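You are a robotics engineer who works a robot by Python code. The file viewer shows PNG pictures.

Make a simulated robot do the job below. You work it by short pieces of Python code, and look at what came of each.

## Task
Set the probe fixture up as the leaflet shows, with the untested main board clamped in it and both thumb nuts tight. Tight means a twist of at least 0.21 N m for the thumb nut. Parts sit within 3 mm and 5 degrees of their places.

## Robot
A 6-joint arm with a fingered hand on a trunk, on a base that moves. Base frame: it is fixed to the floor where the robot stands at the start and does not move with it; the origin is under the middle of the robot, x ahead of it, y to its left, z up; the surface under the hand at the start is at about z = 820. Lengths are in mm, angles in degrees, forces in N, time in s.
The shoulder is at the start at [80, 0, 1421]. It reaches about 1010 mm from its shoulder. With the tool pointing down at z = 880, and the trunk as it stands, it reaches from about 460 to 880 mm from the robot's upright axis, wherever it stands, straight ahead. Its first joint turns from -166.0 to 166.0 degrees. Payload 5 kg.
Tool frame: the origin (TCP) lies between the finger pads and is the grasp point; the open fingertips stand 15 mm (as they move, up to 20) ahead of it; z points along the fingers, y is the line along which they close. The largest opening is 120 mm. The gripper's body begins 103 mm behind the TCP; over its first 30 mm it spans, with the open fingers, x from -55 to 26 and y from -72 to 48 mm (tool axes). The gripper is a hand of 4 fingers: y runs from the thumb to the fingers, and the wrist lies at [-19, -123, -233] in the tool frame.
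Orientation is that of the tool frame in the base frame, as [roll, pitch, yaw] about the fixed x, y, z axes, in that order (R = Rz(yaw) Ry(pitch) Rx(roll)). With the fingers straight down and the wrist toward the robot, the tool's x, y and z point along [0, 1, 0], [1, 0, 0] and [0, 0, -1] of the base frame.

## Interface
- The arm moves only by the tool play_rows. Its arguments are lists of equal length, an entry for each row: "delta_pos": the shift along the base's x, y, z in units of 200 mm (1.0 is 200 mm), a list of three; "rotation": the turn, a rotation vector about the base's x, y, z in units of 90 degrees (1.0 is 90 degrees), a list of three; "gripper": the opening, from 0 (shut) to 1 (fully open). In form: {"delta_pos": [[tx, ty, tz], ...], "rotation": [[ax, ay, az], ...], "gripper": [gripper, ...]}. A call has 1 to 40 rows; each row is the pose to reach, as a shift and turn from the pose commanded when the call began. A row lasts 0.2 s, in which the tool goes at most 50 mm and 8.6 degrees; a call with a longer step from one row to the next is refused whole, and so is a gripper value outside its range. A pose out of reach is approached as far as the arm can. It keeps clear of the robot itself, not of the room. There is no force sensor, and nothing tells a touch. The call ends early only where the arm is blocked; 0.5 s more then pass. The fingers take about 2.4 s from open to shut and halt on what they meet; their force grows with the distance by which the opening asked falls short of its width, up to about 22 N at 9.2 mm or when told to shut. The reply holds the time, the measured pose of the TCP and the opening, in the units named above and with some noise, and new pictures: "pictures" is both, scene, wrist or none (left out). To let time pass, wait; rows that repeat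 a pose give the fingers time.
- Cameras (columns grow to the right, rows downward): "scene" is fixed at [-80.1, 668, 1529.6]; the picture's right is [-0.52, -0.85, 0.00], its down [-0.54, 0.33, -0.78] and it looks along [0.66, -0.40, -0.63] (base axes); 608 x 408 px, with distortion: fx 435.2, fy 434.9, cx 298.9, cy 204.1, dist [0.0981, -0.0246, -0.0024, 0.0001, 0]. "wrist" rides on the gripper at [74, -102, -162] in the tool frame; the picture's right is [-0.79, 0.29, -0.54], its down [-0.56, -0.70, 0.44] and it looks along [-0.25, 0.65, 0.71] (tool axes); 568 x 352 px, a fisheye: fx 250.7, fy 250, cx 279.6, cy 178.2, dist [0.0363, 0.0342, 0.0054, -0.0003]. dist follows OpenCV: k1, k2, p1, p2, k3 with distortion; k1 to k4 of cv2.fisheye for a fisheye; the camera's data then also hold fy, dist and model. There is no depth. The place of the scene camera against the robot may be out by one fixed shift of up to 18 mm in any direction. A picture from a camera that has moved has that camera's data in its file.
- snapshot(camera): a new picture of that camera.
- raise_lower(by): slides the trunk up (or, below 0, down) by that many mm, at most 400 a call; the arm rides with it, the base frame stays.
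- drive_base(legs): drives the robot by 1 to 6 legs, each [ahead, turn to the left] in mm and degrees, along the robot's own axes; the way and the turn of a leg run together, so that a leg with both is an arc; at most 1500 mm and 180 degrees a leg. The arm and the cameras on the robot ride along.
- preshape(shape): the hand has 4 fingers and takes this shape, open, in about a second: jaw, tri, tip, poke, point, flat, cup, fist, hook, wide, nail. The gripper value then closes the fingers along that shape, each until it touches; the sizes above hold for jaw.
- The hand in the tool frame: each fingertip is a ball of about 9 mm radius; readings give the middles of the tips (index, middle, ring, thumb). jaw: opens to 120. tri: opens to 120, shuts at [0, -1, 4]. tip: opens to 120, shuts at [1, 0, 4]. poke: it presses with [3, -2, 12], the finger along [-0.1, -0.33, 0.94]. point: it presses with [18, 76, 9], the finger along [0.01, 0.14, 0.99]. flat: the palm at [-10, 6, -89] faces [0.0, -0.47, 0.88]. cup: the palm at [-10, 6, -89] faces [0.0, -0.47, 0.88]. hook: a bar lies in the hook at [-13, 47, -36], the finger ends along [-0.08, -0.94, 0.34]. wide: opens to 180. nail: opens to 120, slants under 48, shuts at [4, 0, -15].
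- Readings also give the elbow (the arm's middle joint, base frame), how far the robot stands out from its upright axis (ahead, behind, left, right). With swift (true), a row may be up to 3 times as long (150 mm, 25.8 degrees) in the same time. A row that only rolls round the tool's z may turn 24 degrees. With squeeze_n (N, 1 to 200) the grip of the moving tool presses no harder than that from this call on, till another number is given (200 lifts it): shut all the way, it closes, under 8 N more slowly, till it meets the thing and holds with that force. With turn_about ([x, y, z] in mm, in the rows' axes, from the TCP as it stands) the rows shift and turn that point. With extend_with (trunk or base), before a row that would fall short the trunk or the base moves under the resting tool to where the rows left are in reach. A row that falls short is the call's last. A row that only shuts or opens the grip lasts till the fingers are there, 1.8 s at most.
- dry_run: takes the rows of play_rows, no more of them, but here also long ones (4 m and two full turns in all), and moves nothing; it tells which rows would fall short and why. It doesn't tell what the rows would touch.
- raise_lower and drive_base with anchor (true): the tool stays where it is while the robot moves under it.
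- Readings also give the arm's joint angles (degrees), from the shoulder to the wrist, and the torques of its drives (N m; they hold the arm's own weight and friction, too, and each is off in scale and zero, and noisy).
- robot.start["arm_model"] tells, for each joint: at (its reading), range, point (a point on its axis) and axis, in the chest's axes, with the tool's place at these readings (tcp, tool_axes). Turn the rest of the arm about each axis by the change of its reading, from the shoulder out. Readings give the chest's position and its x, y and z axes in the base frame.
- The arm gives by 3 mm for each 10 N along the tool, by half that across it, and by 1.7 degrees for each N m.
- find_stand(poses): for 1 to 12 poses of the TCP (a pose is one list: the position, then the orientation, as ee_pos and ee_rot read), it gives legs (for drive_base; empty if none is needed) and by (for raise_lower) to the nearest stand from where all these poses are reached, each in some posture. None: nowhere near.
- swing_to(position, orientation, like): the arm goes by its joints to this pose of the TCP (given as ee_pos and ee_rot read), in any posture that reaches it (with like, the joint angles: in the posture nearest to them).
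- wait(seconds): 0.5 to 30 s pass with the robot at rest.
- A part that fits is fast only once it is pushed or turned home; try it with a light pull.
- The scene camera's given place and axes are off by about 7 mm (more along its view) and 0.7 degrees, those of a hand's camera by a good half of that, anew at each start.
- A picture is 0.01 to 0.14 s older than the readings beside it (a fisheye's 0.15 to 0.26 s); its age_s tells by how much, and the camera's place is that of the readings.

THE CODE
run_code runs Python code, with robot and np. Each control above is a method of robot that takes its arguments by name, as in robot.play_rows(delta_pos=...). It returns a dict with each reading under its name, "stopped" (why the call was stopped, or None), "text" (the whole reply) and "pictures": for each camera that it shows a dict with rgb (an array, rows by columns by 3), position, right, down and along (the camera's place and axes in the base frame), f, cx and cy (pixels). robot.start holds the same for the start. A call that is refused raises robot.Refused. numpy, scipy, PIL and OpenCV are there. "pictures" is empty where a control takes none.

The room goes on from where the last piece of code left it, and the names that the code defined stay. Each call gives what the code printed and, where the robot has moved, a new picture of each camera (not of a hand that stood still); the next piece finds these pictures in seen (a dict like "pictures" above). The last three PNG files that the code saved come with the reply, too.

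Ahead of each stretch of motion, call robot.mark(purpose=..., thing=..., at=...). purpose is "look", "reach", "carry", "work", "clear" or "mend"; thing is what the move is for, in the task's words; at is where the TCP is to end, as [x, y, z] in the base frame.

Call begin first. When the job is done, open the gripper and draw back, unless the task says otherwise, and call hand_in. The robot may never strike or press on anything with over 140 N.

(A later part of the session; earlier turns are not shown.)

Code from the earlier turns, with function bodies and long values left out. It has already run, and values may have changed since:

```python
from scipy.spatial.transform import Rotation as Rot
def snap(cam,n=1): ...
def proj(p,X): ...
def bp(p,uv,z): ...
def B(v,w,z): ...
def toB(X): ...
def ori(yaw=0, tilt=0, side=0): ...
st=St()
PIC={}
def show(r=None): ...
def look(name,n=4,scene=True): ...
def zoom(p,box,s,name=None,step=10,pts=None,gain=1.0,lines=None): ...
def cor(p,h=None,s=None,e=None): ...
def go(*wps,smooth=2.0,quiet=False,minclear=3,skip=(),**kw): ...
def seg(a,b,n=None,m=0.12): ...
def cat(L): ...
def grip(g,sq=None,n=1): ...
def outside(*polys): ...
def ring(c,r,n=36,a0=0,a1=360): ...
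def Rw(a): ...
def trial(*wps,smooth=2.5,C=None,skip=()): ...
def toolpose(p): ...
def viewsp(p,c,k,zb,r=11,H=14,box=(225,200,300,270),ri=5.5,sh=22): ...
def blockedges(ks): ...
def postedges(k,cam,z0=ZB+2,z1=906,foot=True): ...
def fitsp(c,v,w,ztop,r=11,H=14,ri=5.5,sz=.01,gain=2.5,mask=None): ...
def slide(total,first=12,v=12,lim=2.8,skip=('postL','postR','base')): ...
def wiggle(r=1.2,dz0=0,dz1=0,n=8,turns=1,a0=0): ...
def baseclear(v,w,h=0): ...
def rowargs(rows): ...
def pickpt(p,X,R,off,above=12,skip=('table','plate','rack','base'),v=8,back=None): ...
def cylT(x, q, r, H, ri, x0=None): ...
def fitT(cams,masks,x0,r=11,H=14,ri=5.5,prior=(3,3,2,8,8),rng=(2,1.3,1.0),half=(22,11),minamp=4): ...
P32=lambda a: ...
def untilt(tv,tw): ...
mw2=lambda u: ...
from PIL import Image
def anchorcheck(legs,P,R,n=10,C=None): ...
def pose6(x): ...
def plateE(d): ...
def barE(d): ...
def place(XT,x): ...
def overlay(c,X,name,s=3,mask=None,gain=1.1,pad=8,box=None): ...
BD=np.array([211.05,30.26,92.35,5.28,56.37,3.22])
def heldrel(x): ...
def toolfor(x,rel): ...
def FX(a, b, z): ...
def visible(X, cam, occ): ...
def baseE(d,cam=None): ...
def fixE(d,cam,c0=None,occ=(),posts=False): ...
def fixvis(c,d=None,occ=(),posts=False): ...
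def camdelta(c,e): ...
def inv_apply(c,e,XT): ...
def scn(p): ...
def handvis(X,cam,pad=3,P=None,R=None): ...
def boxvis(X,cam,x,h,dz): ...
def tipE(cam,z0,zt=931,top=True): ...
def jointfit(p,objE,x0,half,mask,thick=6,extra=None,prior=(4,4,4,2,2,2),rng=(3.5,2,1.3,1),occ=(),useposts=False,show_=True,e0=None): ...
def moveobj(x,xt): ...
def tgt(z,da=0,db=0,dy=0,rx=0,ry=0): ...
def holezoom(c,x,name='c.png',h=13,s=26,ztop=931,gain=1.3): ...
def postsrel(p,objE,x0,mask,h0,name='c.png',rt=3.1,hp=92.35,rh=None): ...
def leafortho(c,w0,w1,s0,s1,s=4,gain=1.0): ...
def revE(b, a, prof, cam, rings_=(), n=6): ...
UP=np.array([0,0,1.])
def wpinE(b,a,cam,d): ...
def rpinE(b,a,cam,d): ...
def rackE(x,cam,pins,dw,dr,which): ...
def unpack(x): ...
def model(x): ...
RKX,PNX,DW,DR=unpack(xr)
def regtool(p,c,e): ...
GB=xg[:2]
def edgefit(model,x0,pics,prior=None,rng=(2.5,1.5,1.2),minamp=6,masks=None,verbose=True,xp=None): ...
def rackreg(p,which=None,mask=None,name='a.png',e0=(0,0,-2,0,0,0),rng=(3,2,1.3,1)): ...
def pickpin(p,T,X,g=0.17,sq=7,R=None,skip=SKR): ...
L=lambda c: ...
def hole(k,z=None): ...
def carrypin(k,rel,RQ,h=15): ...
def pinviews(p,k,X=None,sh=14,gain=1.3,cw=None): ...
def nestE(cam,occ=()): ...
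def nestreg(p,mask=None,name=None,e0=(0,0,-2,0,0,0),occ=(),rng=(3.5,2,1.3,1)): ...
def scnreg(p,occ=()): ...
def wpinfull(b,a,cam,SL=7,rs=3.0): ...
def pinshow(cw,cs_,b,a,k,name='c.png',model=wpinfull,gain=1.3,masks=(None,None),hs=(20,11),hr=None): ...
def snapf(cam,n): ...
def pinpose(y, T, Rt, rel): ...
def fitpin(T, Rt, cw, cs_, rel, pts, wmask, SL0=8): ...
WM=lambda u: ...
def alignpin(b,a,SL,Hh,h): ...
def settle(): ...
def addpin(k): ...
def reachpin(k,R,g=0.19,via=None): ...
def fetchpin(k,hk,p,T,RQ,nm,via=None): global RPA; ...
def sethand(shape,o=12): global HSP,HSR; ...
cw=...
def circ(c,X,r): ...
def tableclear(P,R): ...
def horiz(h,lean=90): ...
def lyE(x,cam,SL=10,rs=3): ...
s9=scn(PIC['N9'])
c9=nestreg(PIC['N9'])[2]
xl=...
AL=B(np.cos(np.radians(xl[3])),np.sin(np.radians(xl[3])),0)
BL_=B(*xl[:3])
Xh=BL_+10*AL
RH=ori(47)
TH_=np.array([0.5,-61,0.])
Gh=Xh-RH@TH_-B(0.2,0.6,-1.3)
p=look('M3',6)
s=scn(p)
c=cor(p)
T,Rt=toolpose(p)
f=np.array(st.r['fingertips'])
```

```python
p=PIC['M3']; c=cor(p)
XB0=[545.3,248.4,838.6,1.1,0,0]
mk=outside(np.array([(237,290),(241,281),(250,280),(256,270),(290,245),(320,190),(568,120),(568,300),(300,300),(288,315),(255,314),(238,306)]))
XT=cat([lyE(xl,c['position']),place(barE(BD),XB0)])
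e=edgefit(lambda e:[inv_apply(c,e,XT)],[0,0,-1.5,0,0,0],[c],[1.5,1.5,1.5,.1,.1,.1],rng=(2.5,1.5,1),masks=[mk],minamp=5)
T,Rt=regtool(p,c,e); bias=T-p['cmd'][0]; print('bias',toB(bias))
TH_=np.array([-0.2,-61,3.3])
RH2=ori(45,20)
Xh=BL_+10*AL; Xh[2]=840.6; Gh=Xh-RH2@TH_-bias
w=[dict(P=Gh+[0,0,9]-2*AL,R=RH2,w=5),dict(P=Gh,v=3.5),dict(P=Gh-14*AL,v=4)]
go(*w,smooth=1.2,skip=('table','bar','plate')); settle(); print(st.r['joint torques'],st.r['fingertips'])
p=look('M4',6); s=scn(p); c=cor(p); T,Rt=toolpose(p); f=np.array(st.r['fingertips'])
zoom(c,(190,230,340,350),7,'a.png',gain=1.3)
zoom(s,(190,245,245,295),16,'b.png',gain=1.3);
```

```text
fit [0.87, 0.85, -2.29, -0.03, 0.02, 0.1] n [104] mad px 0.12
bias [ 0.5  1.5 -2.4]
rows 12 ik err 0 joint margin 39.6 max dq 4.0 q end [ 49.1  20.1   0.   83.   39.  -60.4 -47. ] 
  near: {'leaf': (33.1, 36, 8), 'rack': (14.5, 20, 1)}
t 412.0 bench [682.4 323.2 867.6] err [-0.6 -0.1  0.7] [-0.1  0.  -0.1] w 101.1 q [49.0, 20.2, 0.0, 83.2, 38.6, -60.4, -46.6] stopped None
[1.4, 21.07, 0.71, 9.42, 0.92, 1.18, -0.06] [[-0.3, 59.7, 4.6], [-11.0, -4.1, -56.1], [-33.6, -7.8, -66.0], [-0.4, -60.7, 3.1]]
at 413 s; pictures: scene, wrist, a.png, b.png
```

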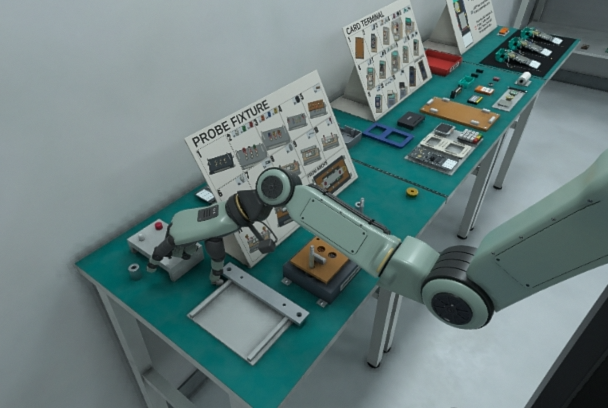

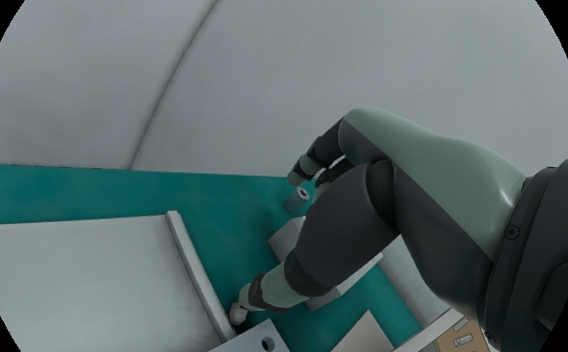

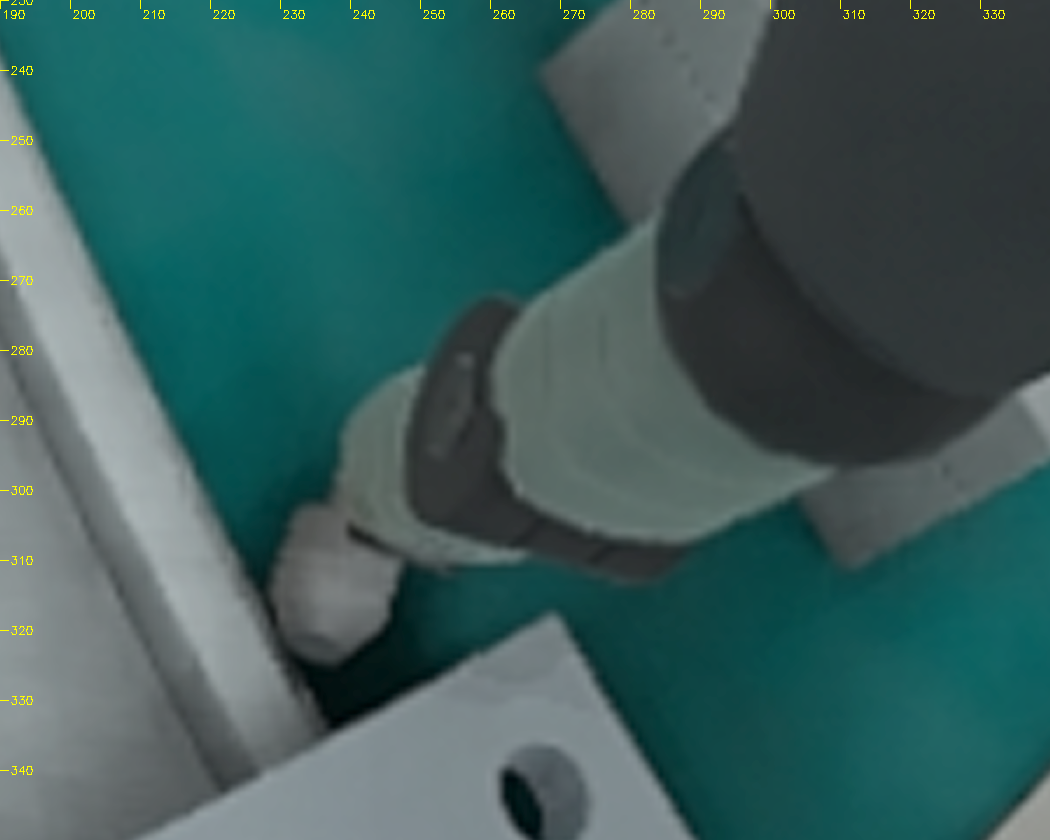

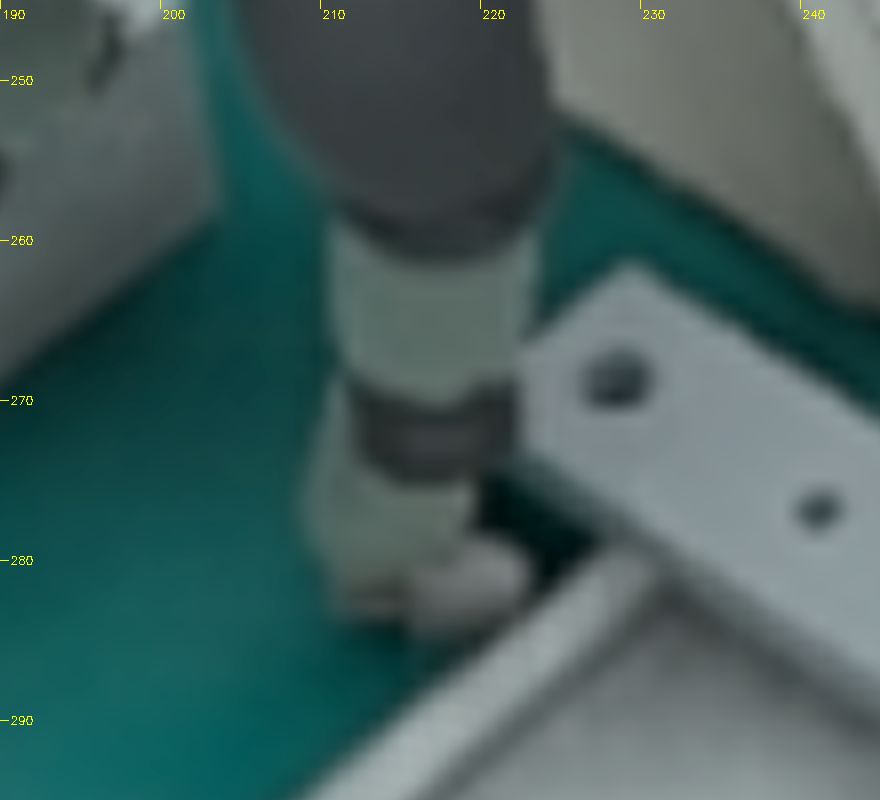

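```python
p=PIC['M4']; c=cor(p); s=scn(p)
mk=outside(np.array([(237,290),(241,281),(250,280),(256,270),(290,245),(320,190),(568,120),(568,300),(300,300),(288,315),(255,314),(238,306)]))
cam=c['position']
RAILX=[617.8,305,830.6,1.1,0,0]
def railE(x=RAILX,L=146,W=9.5):
    return place(cat([seg([s_*W/2,-35,0],[s_*W/2,L/2,0],30) for s_ in (1,-1)]),x)
P_,R_=pose6([*RKX[:4],0,0]); L,W=RKX[4:6]
RKE=[seg(P_+R_@[-L/2,b*W/2,-3],P_+R_@[-L/2,b*W/2,-37],12) for b in (1,-1)]+[seg(P_+R_@[-L/2,W/2,-39.3],P_+R_@[-L/2,-W/2,-39.3],25),ring(B(*GB,848.9),9.95,30)]
XT=cat([place(barE(BD),XB0)]+RKE)
e=edgefit(lambda e:[inv_apply(c,e,XT)],[0,0,-1.5,0,0,0],[c],[1.5,1.5,1.5,.1,.1,.1],rng=(2.5,1.5,1),masks=[mk],minamp=4)
T,Rt=regtool(p,c,e); print('bias',toB(T-p['cmd'][0])); cw=camdelta(c,e); Xt=T+Rt@TH_; print('thumb',toB(Xt))
xl2=edgefit(lambda x:[lyE(x,q['position']) for q in (s,cw)],xl+[.7,.7,0,0,0],[s,cw],[3,3,.3,8,.5],rng=(2,1.2,1),masks=[lambda u:u[:,0]>217,lambda u:(u[:,1]>312)|(u[:,0]<236)],minamp=4)
im=zoom(cw,(215,270,285,340),12,gain=1.4,lines=[(circ(cw,Xt,10),(255,255,0))],pts=proj(cw,lyE(xl2,cw['position'])[0]))
im2=zoom(s,(200,262,230,292),28,gain=1.4,lines=[(circ(s,Xt,10),(255,255,0))],pts=proj(s,lyE(xl2,s['position'])[0]))
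Image.fromarray(np.hstack([im,im2])).save('a.png')
overlay(cw,XT[0],'b.png',4,mk,box=(180,170,400,351));
for z in (829,830,831,832,833): print(z,toB(bp(cw,(240,305.3),z)-Xt),toB(bp(cw,(254.5,311.7),z)-Xt))
```

```text
fit [0.01, 1.16, -1.97, -0.08, 0.07, 0.03] n [83] mad px 0.14
bias [ 0.9  0.7 -1.4]
thumb [644.2 284.1 841.8]
fit [641.42, 281.76, 825.31, 222.98, -0.62] n [27, 35] mad px 0.27
829 [ -4.6  -2.  -12.8] [  4.7 -10.9 -12.8]
830 [ -5.3  -2.1 -11.8] [  3.9 -11.  -11.8]
831 [ -6.1  -2.2 -10.8] [  3.  -11.  -10.8]
832 [-6.9 -2.3 -9.8] [  2.2 -11.1  -9.8]
833 [-7.6 -2.4 -8.8] [  1.4 -11.1  -8.8]
at 413 s; pictures: a.png, b.png
```

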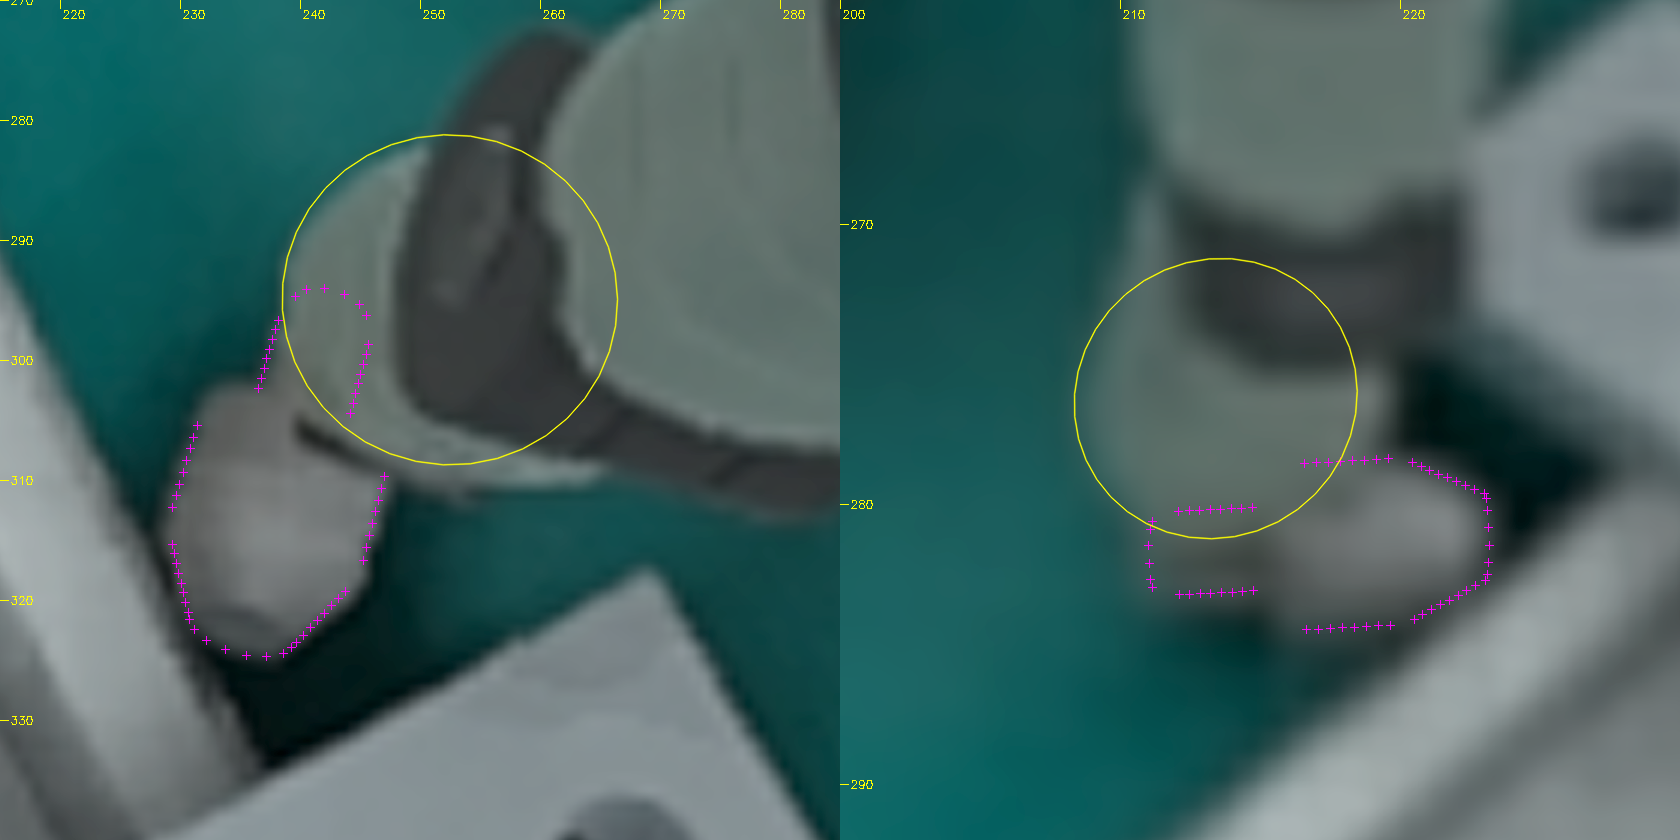

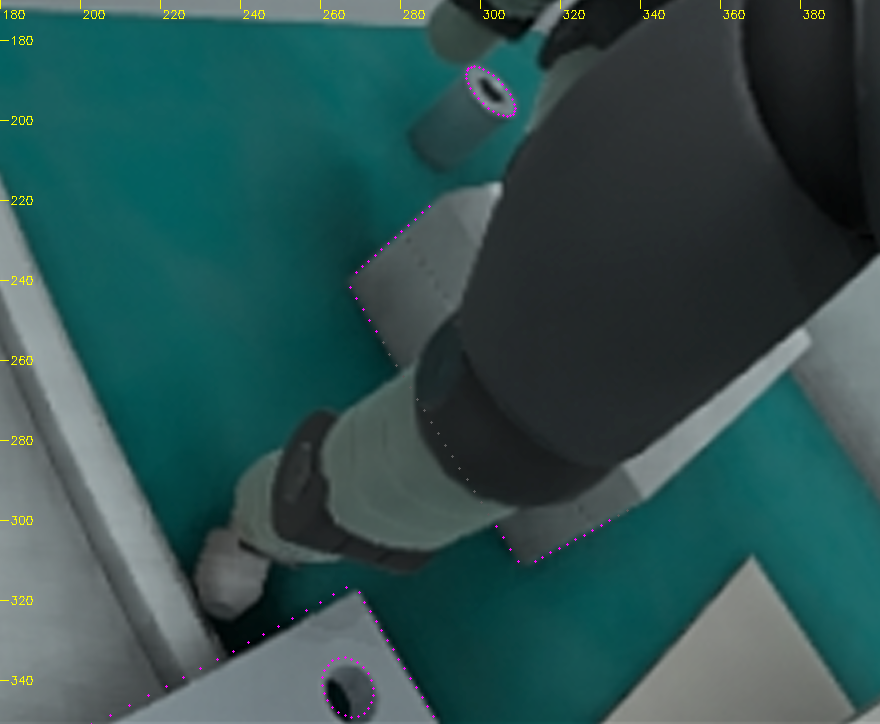

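```python
bias=T-p['cmd'][0]; xl=xl2; AL=B(np.cos(np.radians(xl[3])),np.sin(np.radians(xl[3])),0); BL_=B(*xl[:3])
Xh=BL_+10.8*AL; Xh[2]=839.4; Gh=Xh-st.R@TH_-bias
w=[dict(P=st.P+[0,0,1.5]+4*AL,v=5),dict(P=Gh+[0,0,4.5],v=6),dict(P=Gh,v=2.5),dict(P=Gh-16*AL,v=3.5)]
go(*w,smooth=1.0,skip=('table','bar','plate')); settle(); print(st.r['joint torques'],st.r['fingertips'])
p=look('M5',6); s=scn(p); c=cor(p)
zoom(c,(190,230,340,350),7,'a.png',gain=1.3)
zoom(s,(190,245,245,295),16,'b.png',gain=1.3);
```

```text
rows 11 ik err 0 joint margin 53.2 max dq 1.0 q end [ 49.   20.3   0.   82.5  39.1 -60.  -47.2] 
  near: {'leaf': (32.6, 36, 6), 'rack': (17.2, 20, 4)}
t 415.1 bench [683.  324.5 865.7] err [-0.9 -0.   0.9] [-0.4  0.4 -0.2] w 103.7 q [48.8, 20.4, 0.0, 82.9, 38.2, -60.4, -46.4] stopped None
[1.47, 21.44, 0.48, 9.56, 1.08, 1.34, -0.1] [[-0.3, 59.7, 4.6], [-11.0, -4.1, -56.1], [-33.6, -7.8, -66.0], [0.6, -57.3, 4.4]]
at 416 s; pictures: scene, wrist, a.png, b.png
```

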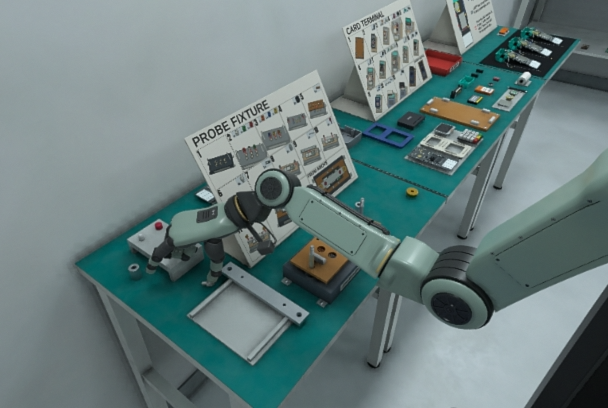

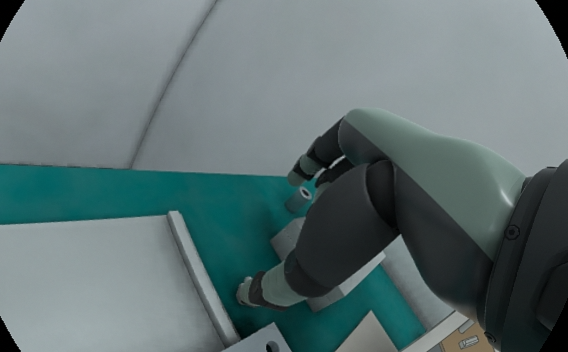

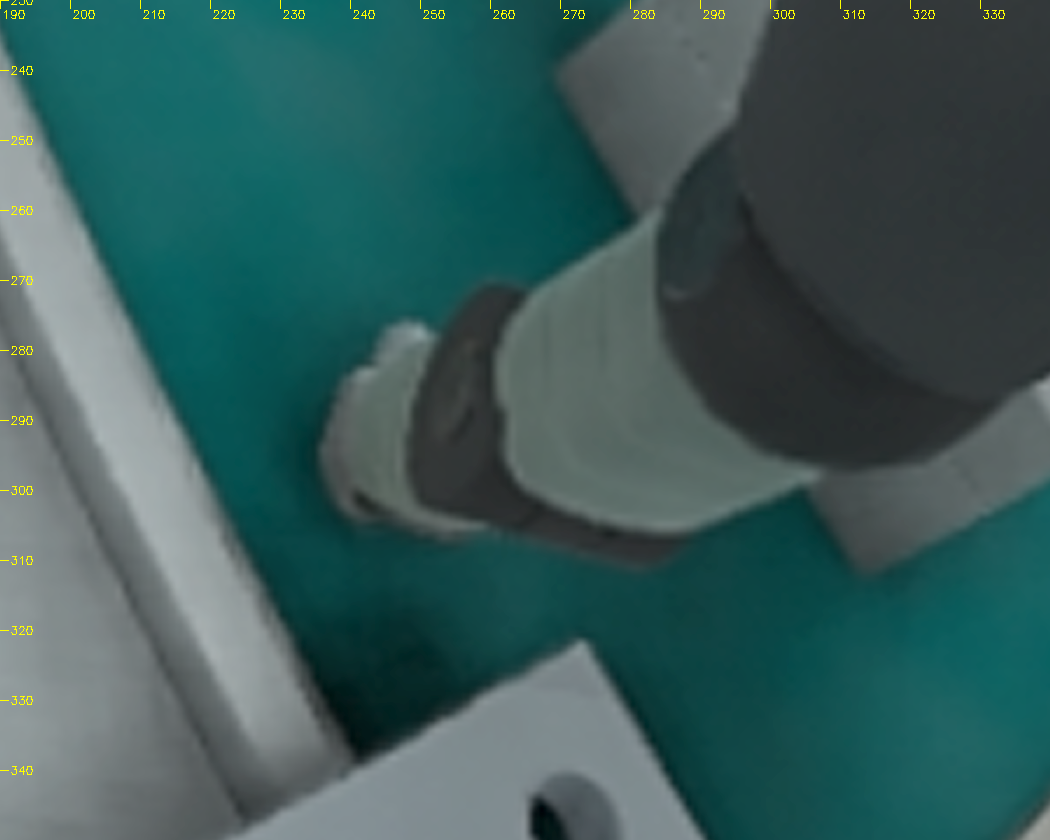

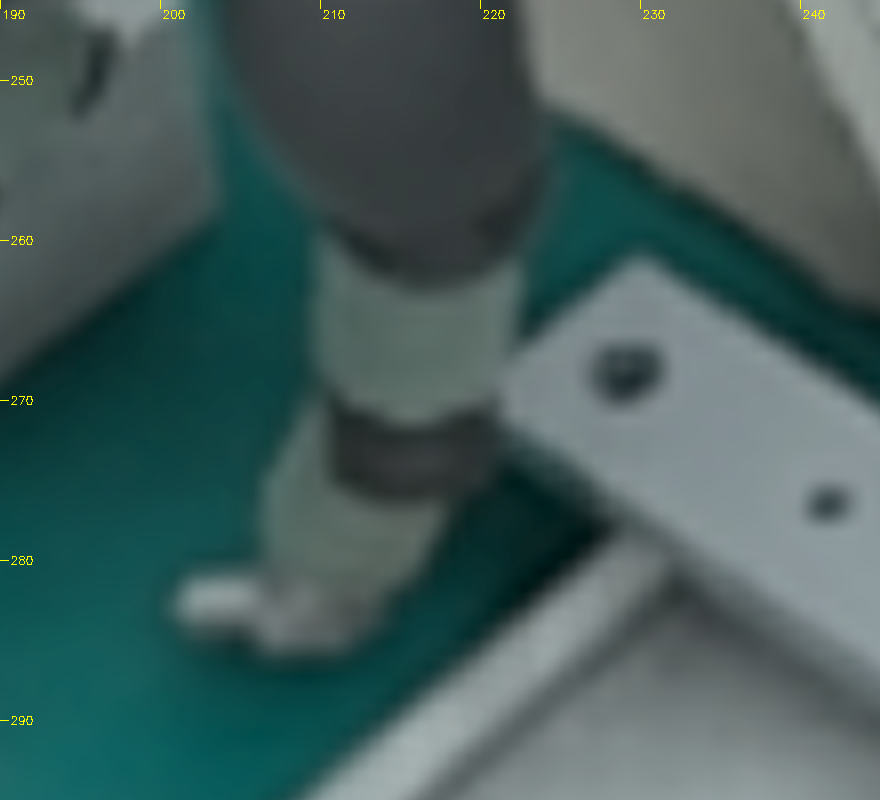

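```python
p=PIC['M5']; c=cor(p); s=scn(p)
mk=outside(np.array([(238,290),(243,281),(250,278),(256,268),(290,245),(320,190),(568,120),(568,300),(300,300),(288,313),(255,309),(240,303)]))
XT=cat(RKE)
e=edgefit(lambda e:[inv_apply(c,e,XT)],[0,1,-2,0,0,0],[c],[1,1,1,.1,.1,.1],rng=(2.5,1.5,1),masks=[mk],minamp=4)
T,Rt=regtool(p,c,e); print('bias',toB(T-p['cmd'][0])); cw=camdelta(c,e); Xt=T+Rt@np.array(st.r['fingertips'][3]); print('thumb',toB(Xt))
xl3=edgefit(lambda x:[lyE(x,q['position']) for q in (s,cw)],xl+[13,14.5,0,-3,0],[s,cw],[3,3,.3,8,3],rng=(3,2,1.2,1),masks=[lambda u:(u[:,0]<206)|(u[:,1]>283.5),mk],minamp=4)
im=zoom(cw,(215,260,285,330),12,gain=1.4,lines=[(circ(cw,Xt,10),(255,255,0))],pts=proj(cw,lyE(xl3,cw['position'])[0]))
im2=zoom(s,(195,262,225,292),28,gain=1.4,lines=[(circ(s,Xt,10),(255,255,0))],pts=proj(s,lyE(xl3,s['position'])[0]))
Image.fromarray(np.hstack([im,im2])).save('a.png')
AL=B(np.cos(np.radians(xl3[3])),np.sin(np.radians(xl3[3])),0); d=Xt-B(*xl3[:3]); print('thumb along',d@AL,'left of the pull',d@np.cross(UP,-AL))
```

```text
fit [-1.27, 0.71, -2.29, -0.11, 0.06, 0.07] n [61] mad px 0.16
bias [ 0.8  1.4 -2.5]
thumb [647.1 289.3 838.7]
fit [653.96, 295.16, 825.19, 221.44, -0.58] n [39, 27] mad px 0.13
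thumb along 9.017943910684686 left of the pull 0.08334805313206912
at 416 s; pictures: a.png
```

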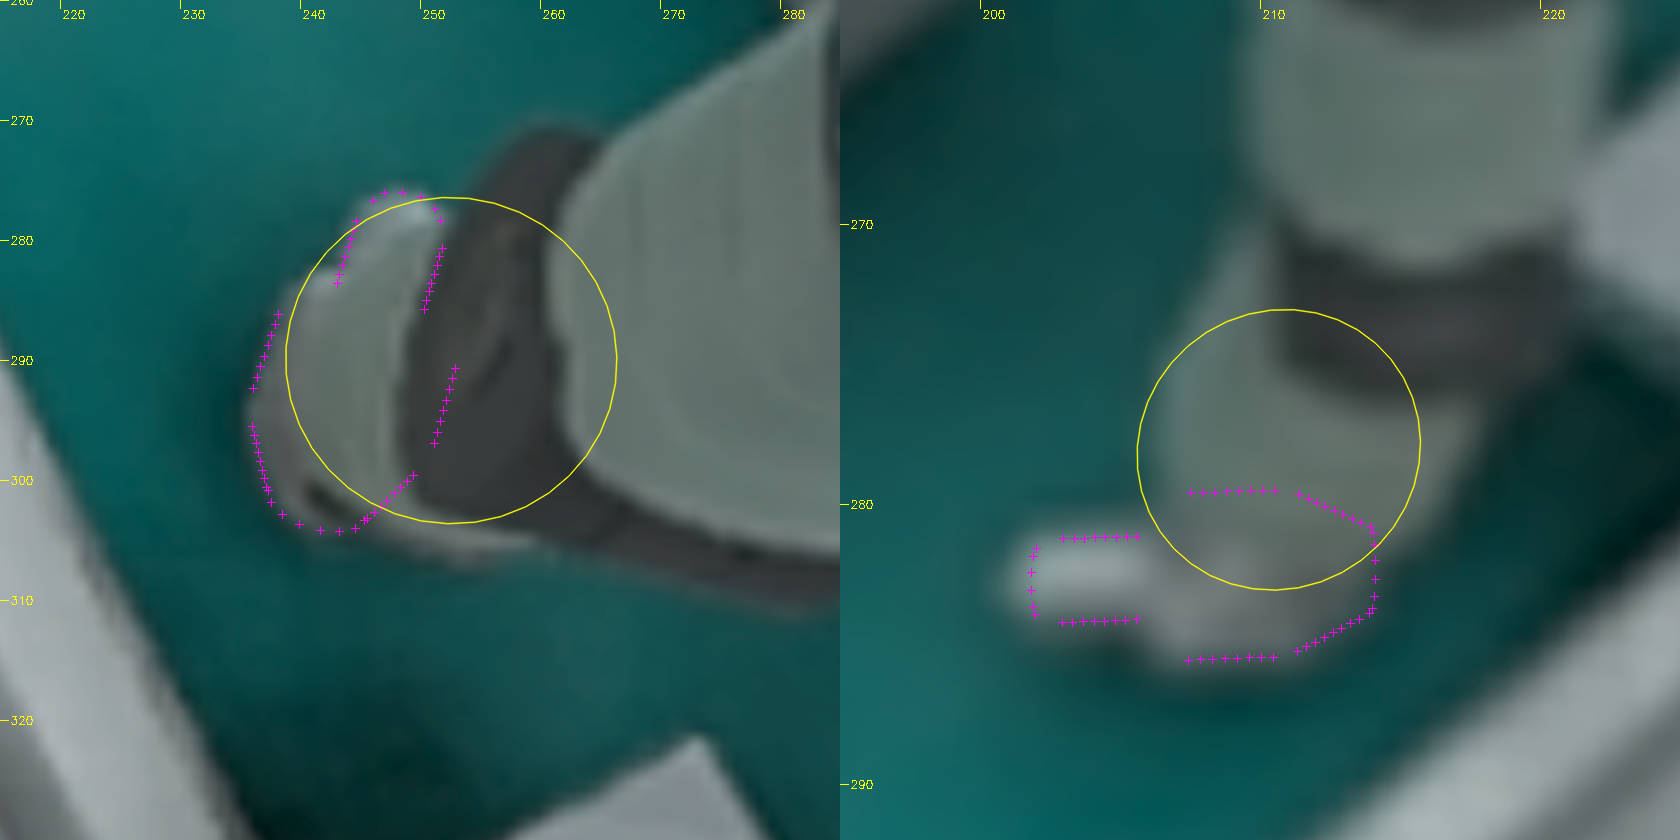

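```python
P1=st.P-20*AL
go(dict(P=P1,v=4),dict(P=P1+[0,0,4],v=2.5),dict(P=P1+[0,0,14],v=8),smooth=1.0,skip=('table','bar','plate'),quiet=True); show()
s=scn({'scene':snap('scene',4)})
xl4=edgefit(lambda x:[lyE(x,s['position'])],xl3+[15,13,0,0,0],[s],[3,3,.05,8,.3],rng=(3,2,1.2,1),masks=[None],minamp=6)
u=proj(s,B(*xl4[:3]))[0].round(); overlay(s,lyE(xl4,s['position'])[0],'a.png',24,box=(u[0]-20,u[1]-20,u[0]+20,u[1]+15));
```

```text
t 418.1 bench [697.7 338.9 877.8] err [-1.2  1.2 -1. ] [-0.  -0.1 -0.1] w 99.9 q [47.6, 22.7, 0.0, 81.0, 37.6, -59.8, -45.2] stopped None
fit [666.1, 305.3, 825.19, 220.65, -0.57] n [62] mad px 0.13
at 418 s; pictures: scene, wrist, a.png
```

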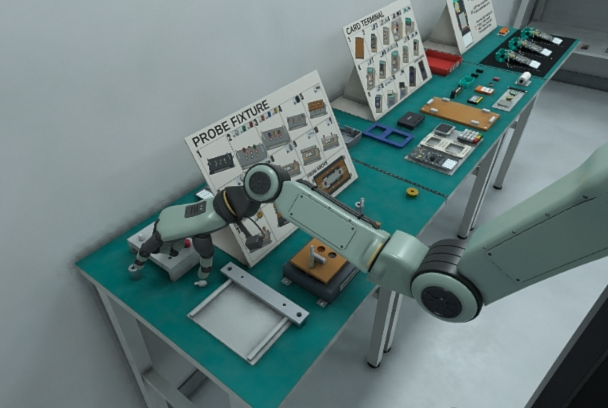

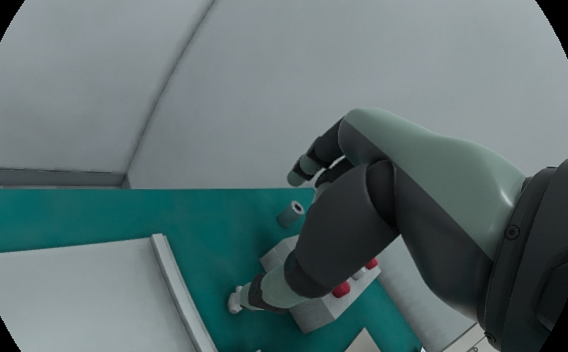

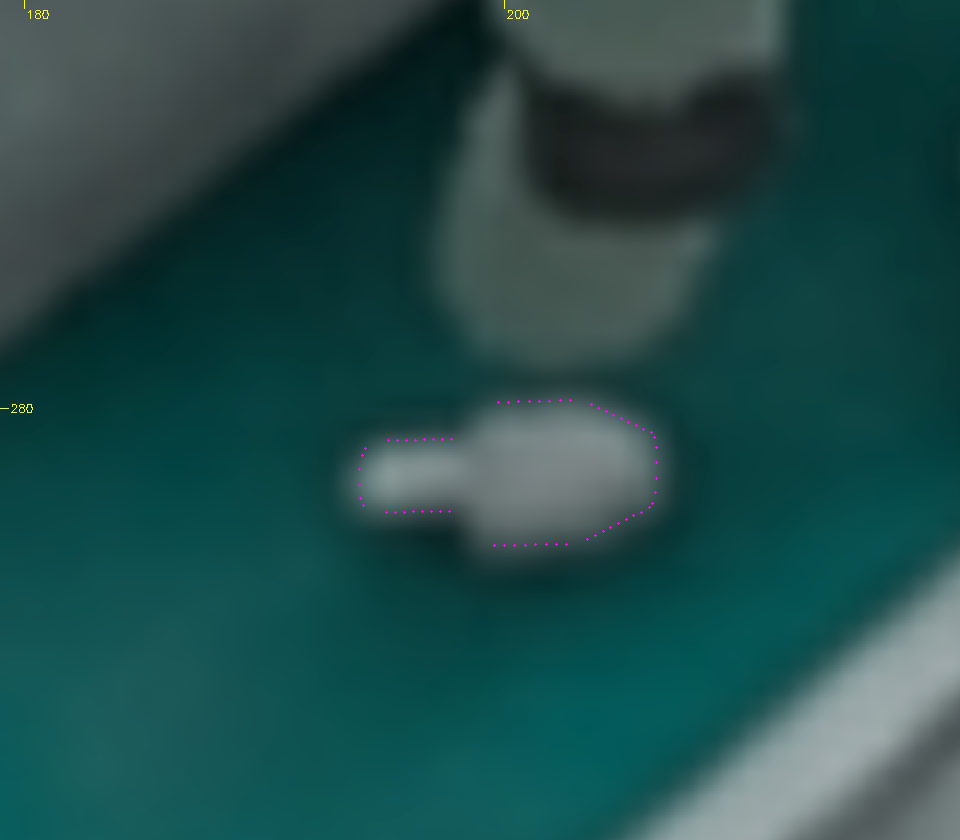

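```python
xl=xl4; AL=B(np.cos(np.radians(xl[3])),np.sin(np.radians(xl[3])),0); BL_=B(*xl[:3])
RN=ori(xl[3]-270); NT=np.array([4.3,-0.8,-15.])
Xg=BL_+6.0*AL; Xg[2]=829.2; Gn=Xg-RN@NT-B(0.2,0.6,-1.2); print(toB(Gn))
sethand('nail',18)
go(dict(P=B(680,322,892),R=ori(30,10),g=0.5,v=12),dict(P=Gn+[0,0,66],R=ori(-10),g=0.17),dict(P=Gn+[0,0,42],R=RN,g=0.15),dict(P=Gn+[0,0,17],v=12),smooth=2,skip=('table',)); settle()
print(st.r['fingertips'])
p=look('M6',6); s=scn(p)
HN=np.array([(256,275),(258,248),(264,245),(266,232),(278,222),(280,200),(300,150),(345,105),(568,120),(568,352),(400,352),(398,236),(340,300),(310,304),(280,292)]); MN=outside(HN)
T,Rt,cw=rackreg(p,mask=MN,name=None)
xl5=edgefit(lambda x:[lyE(x,q['position']) for q in (cw,)],xl,[cw],[1,1,.05,2,.3],rng=(2,1.2,1),masks=[MN],minamp=4)
overlay(cw,lyE(xl5,cw['position'])[0],'a.png',12,MN,box=(235,190,325,270),gain=1.3);
```

```text
[658.6 297.4 815.4]
rows 18 ik err 0 joint margin 23.0 max dq 10.2 q end [ 28.2  29.4   0.   71.7 -35.5 -89.8  71.1] 
  near: {'leaf': (23.8, 32, 17), 'rack': (16.0, 24, 17), 'plate': (16.6, 21, 17), 'pin4': (32.6, 24, 17), 'bar': (20.5, 20, 17)}
t 421.9 bench [659.3 297.  832.6] err [ 0.6 -0.3  0.2] [-0.1  0.  -0.2] w 19.0 q [28.1, 29.6, 0.0, 71.6, -35.7, -90.1, 71.2] stopped None
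[[4.1, 18.4, -15.2], [-10.4, -4.1, -54.0], [-32.8, -7.6, -64.9], [3.1, -19.1, -17.6]]
fit [0.51, 0.62, -1.36, 0.15, 0.17, -0.14] n [339] mad px 0.17
tcp registered [658.7 297.3 830.8] minus cmd [ 0.1 -0.1 -1.6]
fit [665.13, 305.67, 825.19, 222.47, -0.54] n [37] mad px 0.14
at 422 s; pictures: scene, wrist, a.png
```

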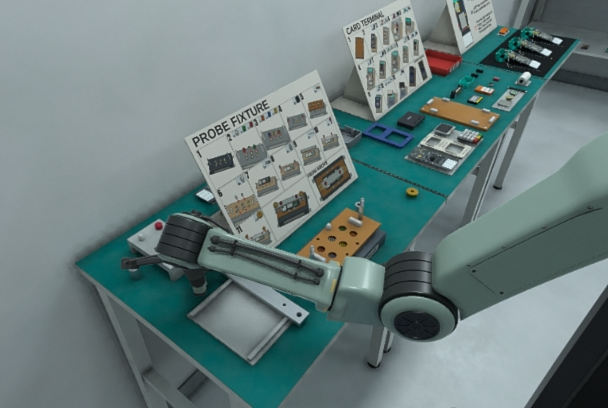

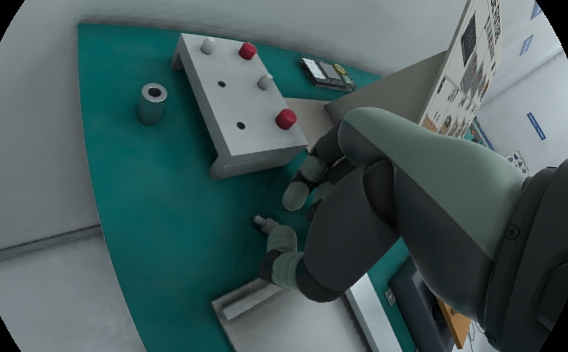

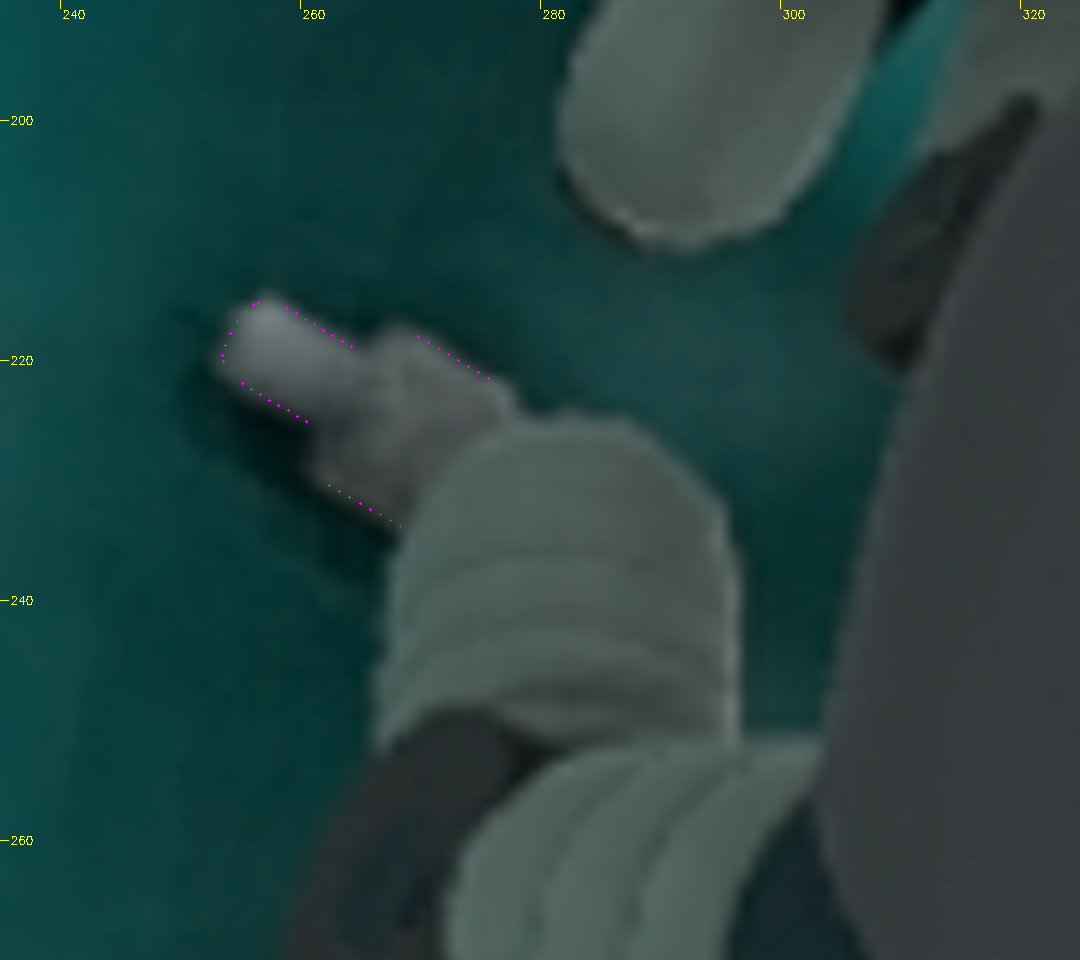

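```python
xl=xl5; AL=B(np.cos(np.radians(xl[3])),np.sin(np.radians(xl[3])),0); BL_=B(*xl[:3]); bias=T-p['cmd'][0]
RN=ori(xl[3]-270.5,1.5); NT=np.array([3.9,-0.7,-15.8])
Xg=BL_+5.8*AL; Xg[2]=828.6; Gn=Xg-RN@NT-bias
go(dict(P=Gn+[0,0,7],R=RN,v=7),dict(P=Gn,v=3.5),smooth=1.0,skip=('table','plate'),quiet=True); show(); print(st.r['joint torques'],st.r['fingertips'])
grip(0.0,5); print(st.r['joint torques'],st.r['fingertips'])
p=look('M7',4,scene=False)
go(dict(P=st.P+[0,0,14],v=7),smooth=1.0,skip=('table','plate'),quiet=True); settle(); show(); print(st.r['joint torques'],st.r['fingertips'])
p=look('M8',6)
Image.fromarray(np.hstack([zoom(cor(PIC[k]),(245,180,315,260),10,gain=1.6) for k in ('M7','M8')])).save('a.png')
```

```text
t 423.6 bench [657.9 299.9 817.2] err [-0.7  1.5  2.8] [ 0.1  0.3 -0.1] w 18.9 q [27.7, 29.0, 0.0, 69.4, -36.6, -87.0, 72.0] stopped None
[1.39, 22.88, 0.69, 7.38, -1.06, 0.3, -0.12] [[4.1, 18.4, -15.2], [-10.4, -4.1, -54.0], [-32.8, -7.6, -64.9], [3.1, -19.1, -17.6]]
t 424.7 bench [659.1 298.9 814.5] err [0.4 0.5 0.1] [-0.1  0.4 -0.1] w 8.7 q [27.7, 28.8, 0.0, 69.3, -36.7, -86.8, 72.1] stopped None
[0.76, 23.78, 0.52, 8.97, -1.56, 0.65, -0.04] [[4.6, 11.4, -15.2], [-11.2, -4.2, -58.9], [-33.1, -8.0, -69.9], [3.2, -15.4, -18.1]]
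t 426.3 bench [657.8 298.5 828.8] err [-0.9  0.1  0.4] [ 0.   0.3 -0.1] w 5.5 q [27.7, 28.9, 0.0, 71.5, -36.6, -88.5, 70.8] stopped None
[1.29, 24.74, 0.57, 9.05, -1.48, 0.53, -0.08] [[5.2, 10.9, -15.5], [-11.0, -4.1, -65.0], [-33.3, -6.4, -73.2], [2.8, -13.3, -16.0]]
at 426 s; pictures: scene, wrist, a.png
```

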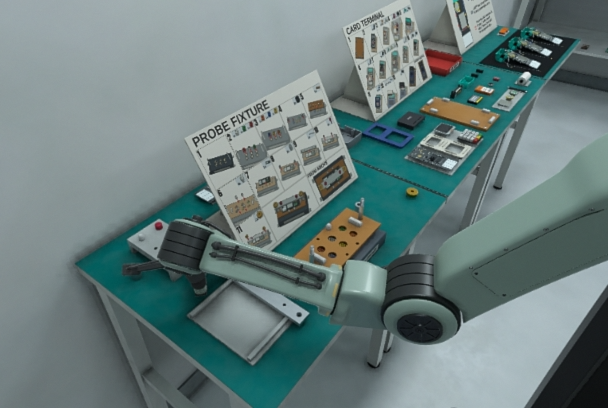

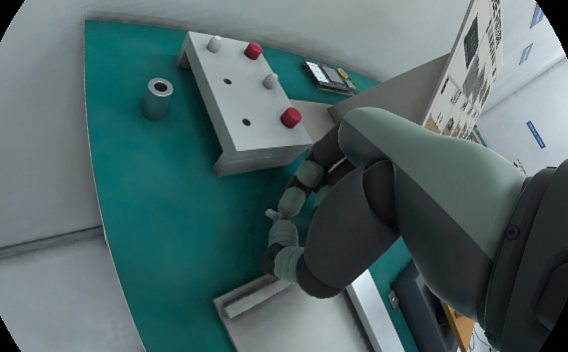

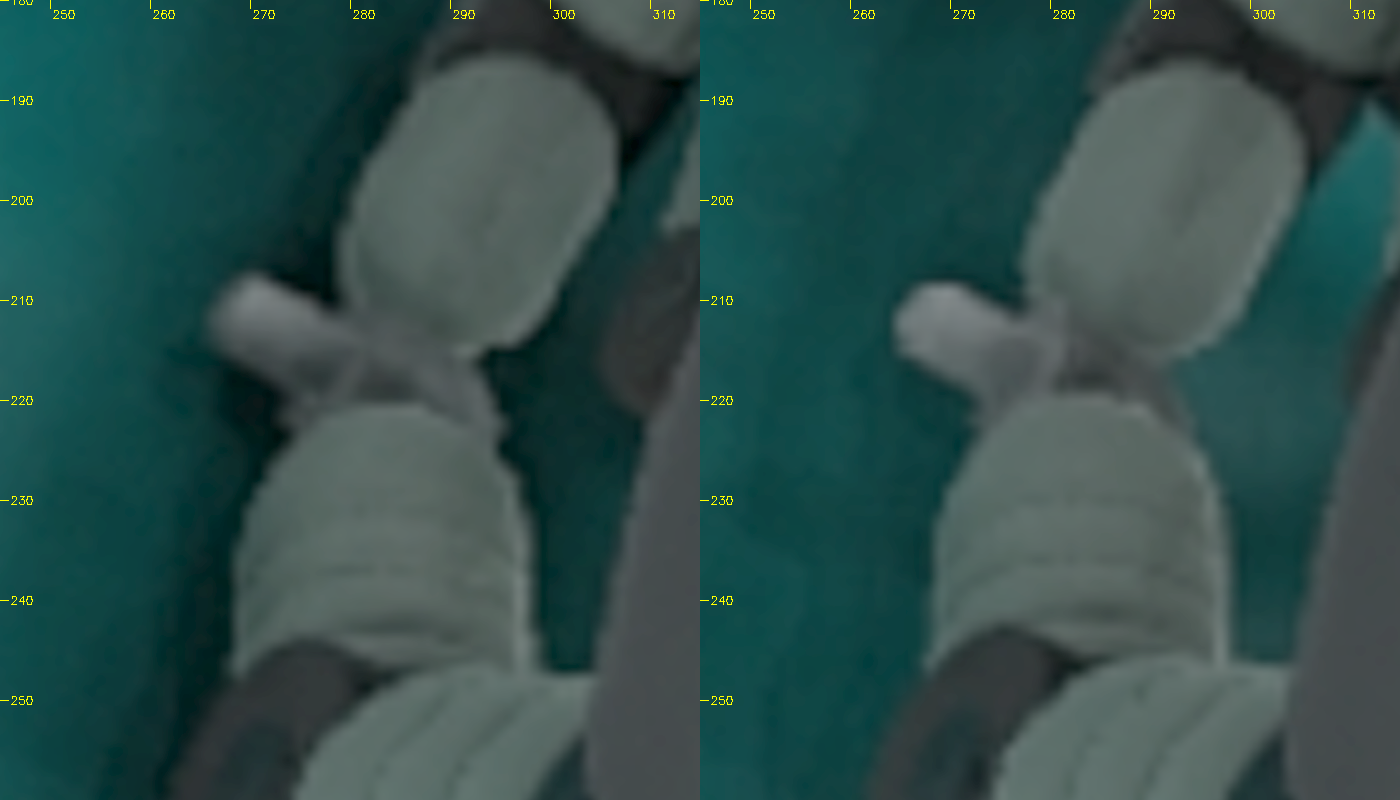

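```python
HN2=np.array([(258,275),(260,248),(267,243),(268,232),(273,222),(279,218.5),(290,219),(293,215),(286,213),(279,210),(276,205),(283,185),(300,150),(345,105),(568,120),(568,352),(400,352),(398,236),(340,300),(310,304),(280,292)]); MN2=outside(HN2)
def toolpinE(y,T,Rt,cam):
    # y: head base in the tool frame, swing of the axis (toward the cone = -x) about tool z and y
    a=Rt@Rot.from_euler('zy',y[3:5],degrees=True).apply([-1,0,0]); b=T+Rt@y[:3]
    return cat([revE(b,a,[(0,6),(8,6),(13.9,3.15)],cam,[(0,6,0,360,28)],n=6),revE(b,a,[(-9,3),(-1,3)],cam,[(-10,2.5,95,265,10)],n=9)]),b,a
def fitheld(p,y0,prior=(2,1,1,6,10),name='a.png'):
    c=cor(p); T,Rt=toolpose(p); cam=c['position']
    y=edgefit(lambda y:[toolpinE(y,T,Rt,cam)[0]],y0,[c],prior,rng=(2,1.2,1),masks=[MN2],minamp=3)
    overlay(c,toolpinE(y,T,Rt,cam)[0][0],name,20,MN2,box=(255,198,305,238),gain=1.6); return y
y7=fitheld(PIC['M7'],[9.7,-1,-11,0,0],(1.5,1,.7,4,1),name='b.png')
y8=fitheld(PIC['M8'],y7+[0,0,1,0,3])
print(Rot.from_euler('zy',y8[3:5],degrees=True).apply([-1,0,0]))
```

```text
fit [8.62, -0.69, -11.33, -3.51, 0.25] n [36] mad px 0.26
fit [9.19, -1.08, -10.41, -6.33, 3.69] n [47] mad px 0.22
[-1.   0.1  0.1]
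at 426 s; pictures: b.png, a.png
```

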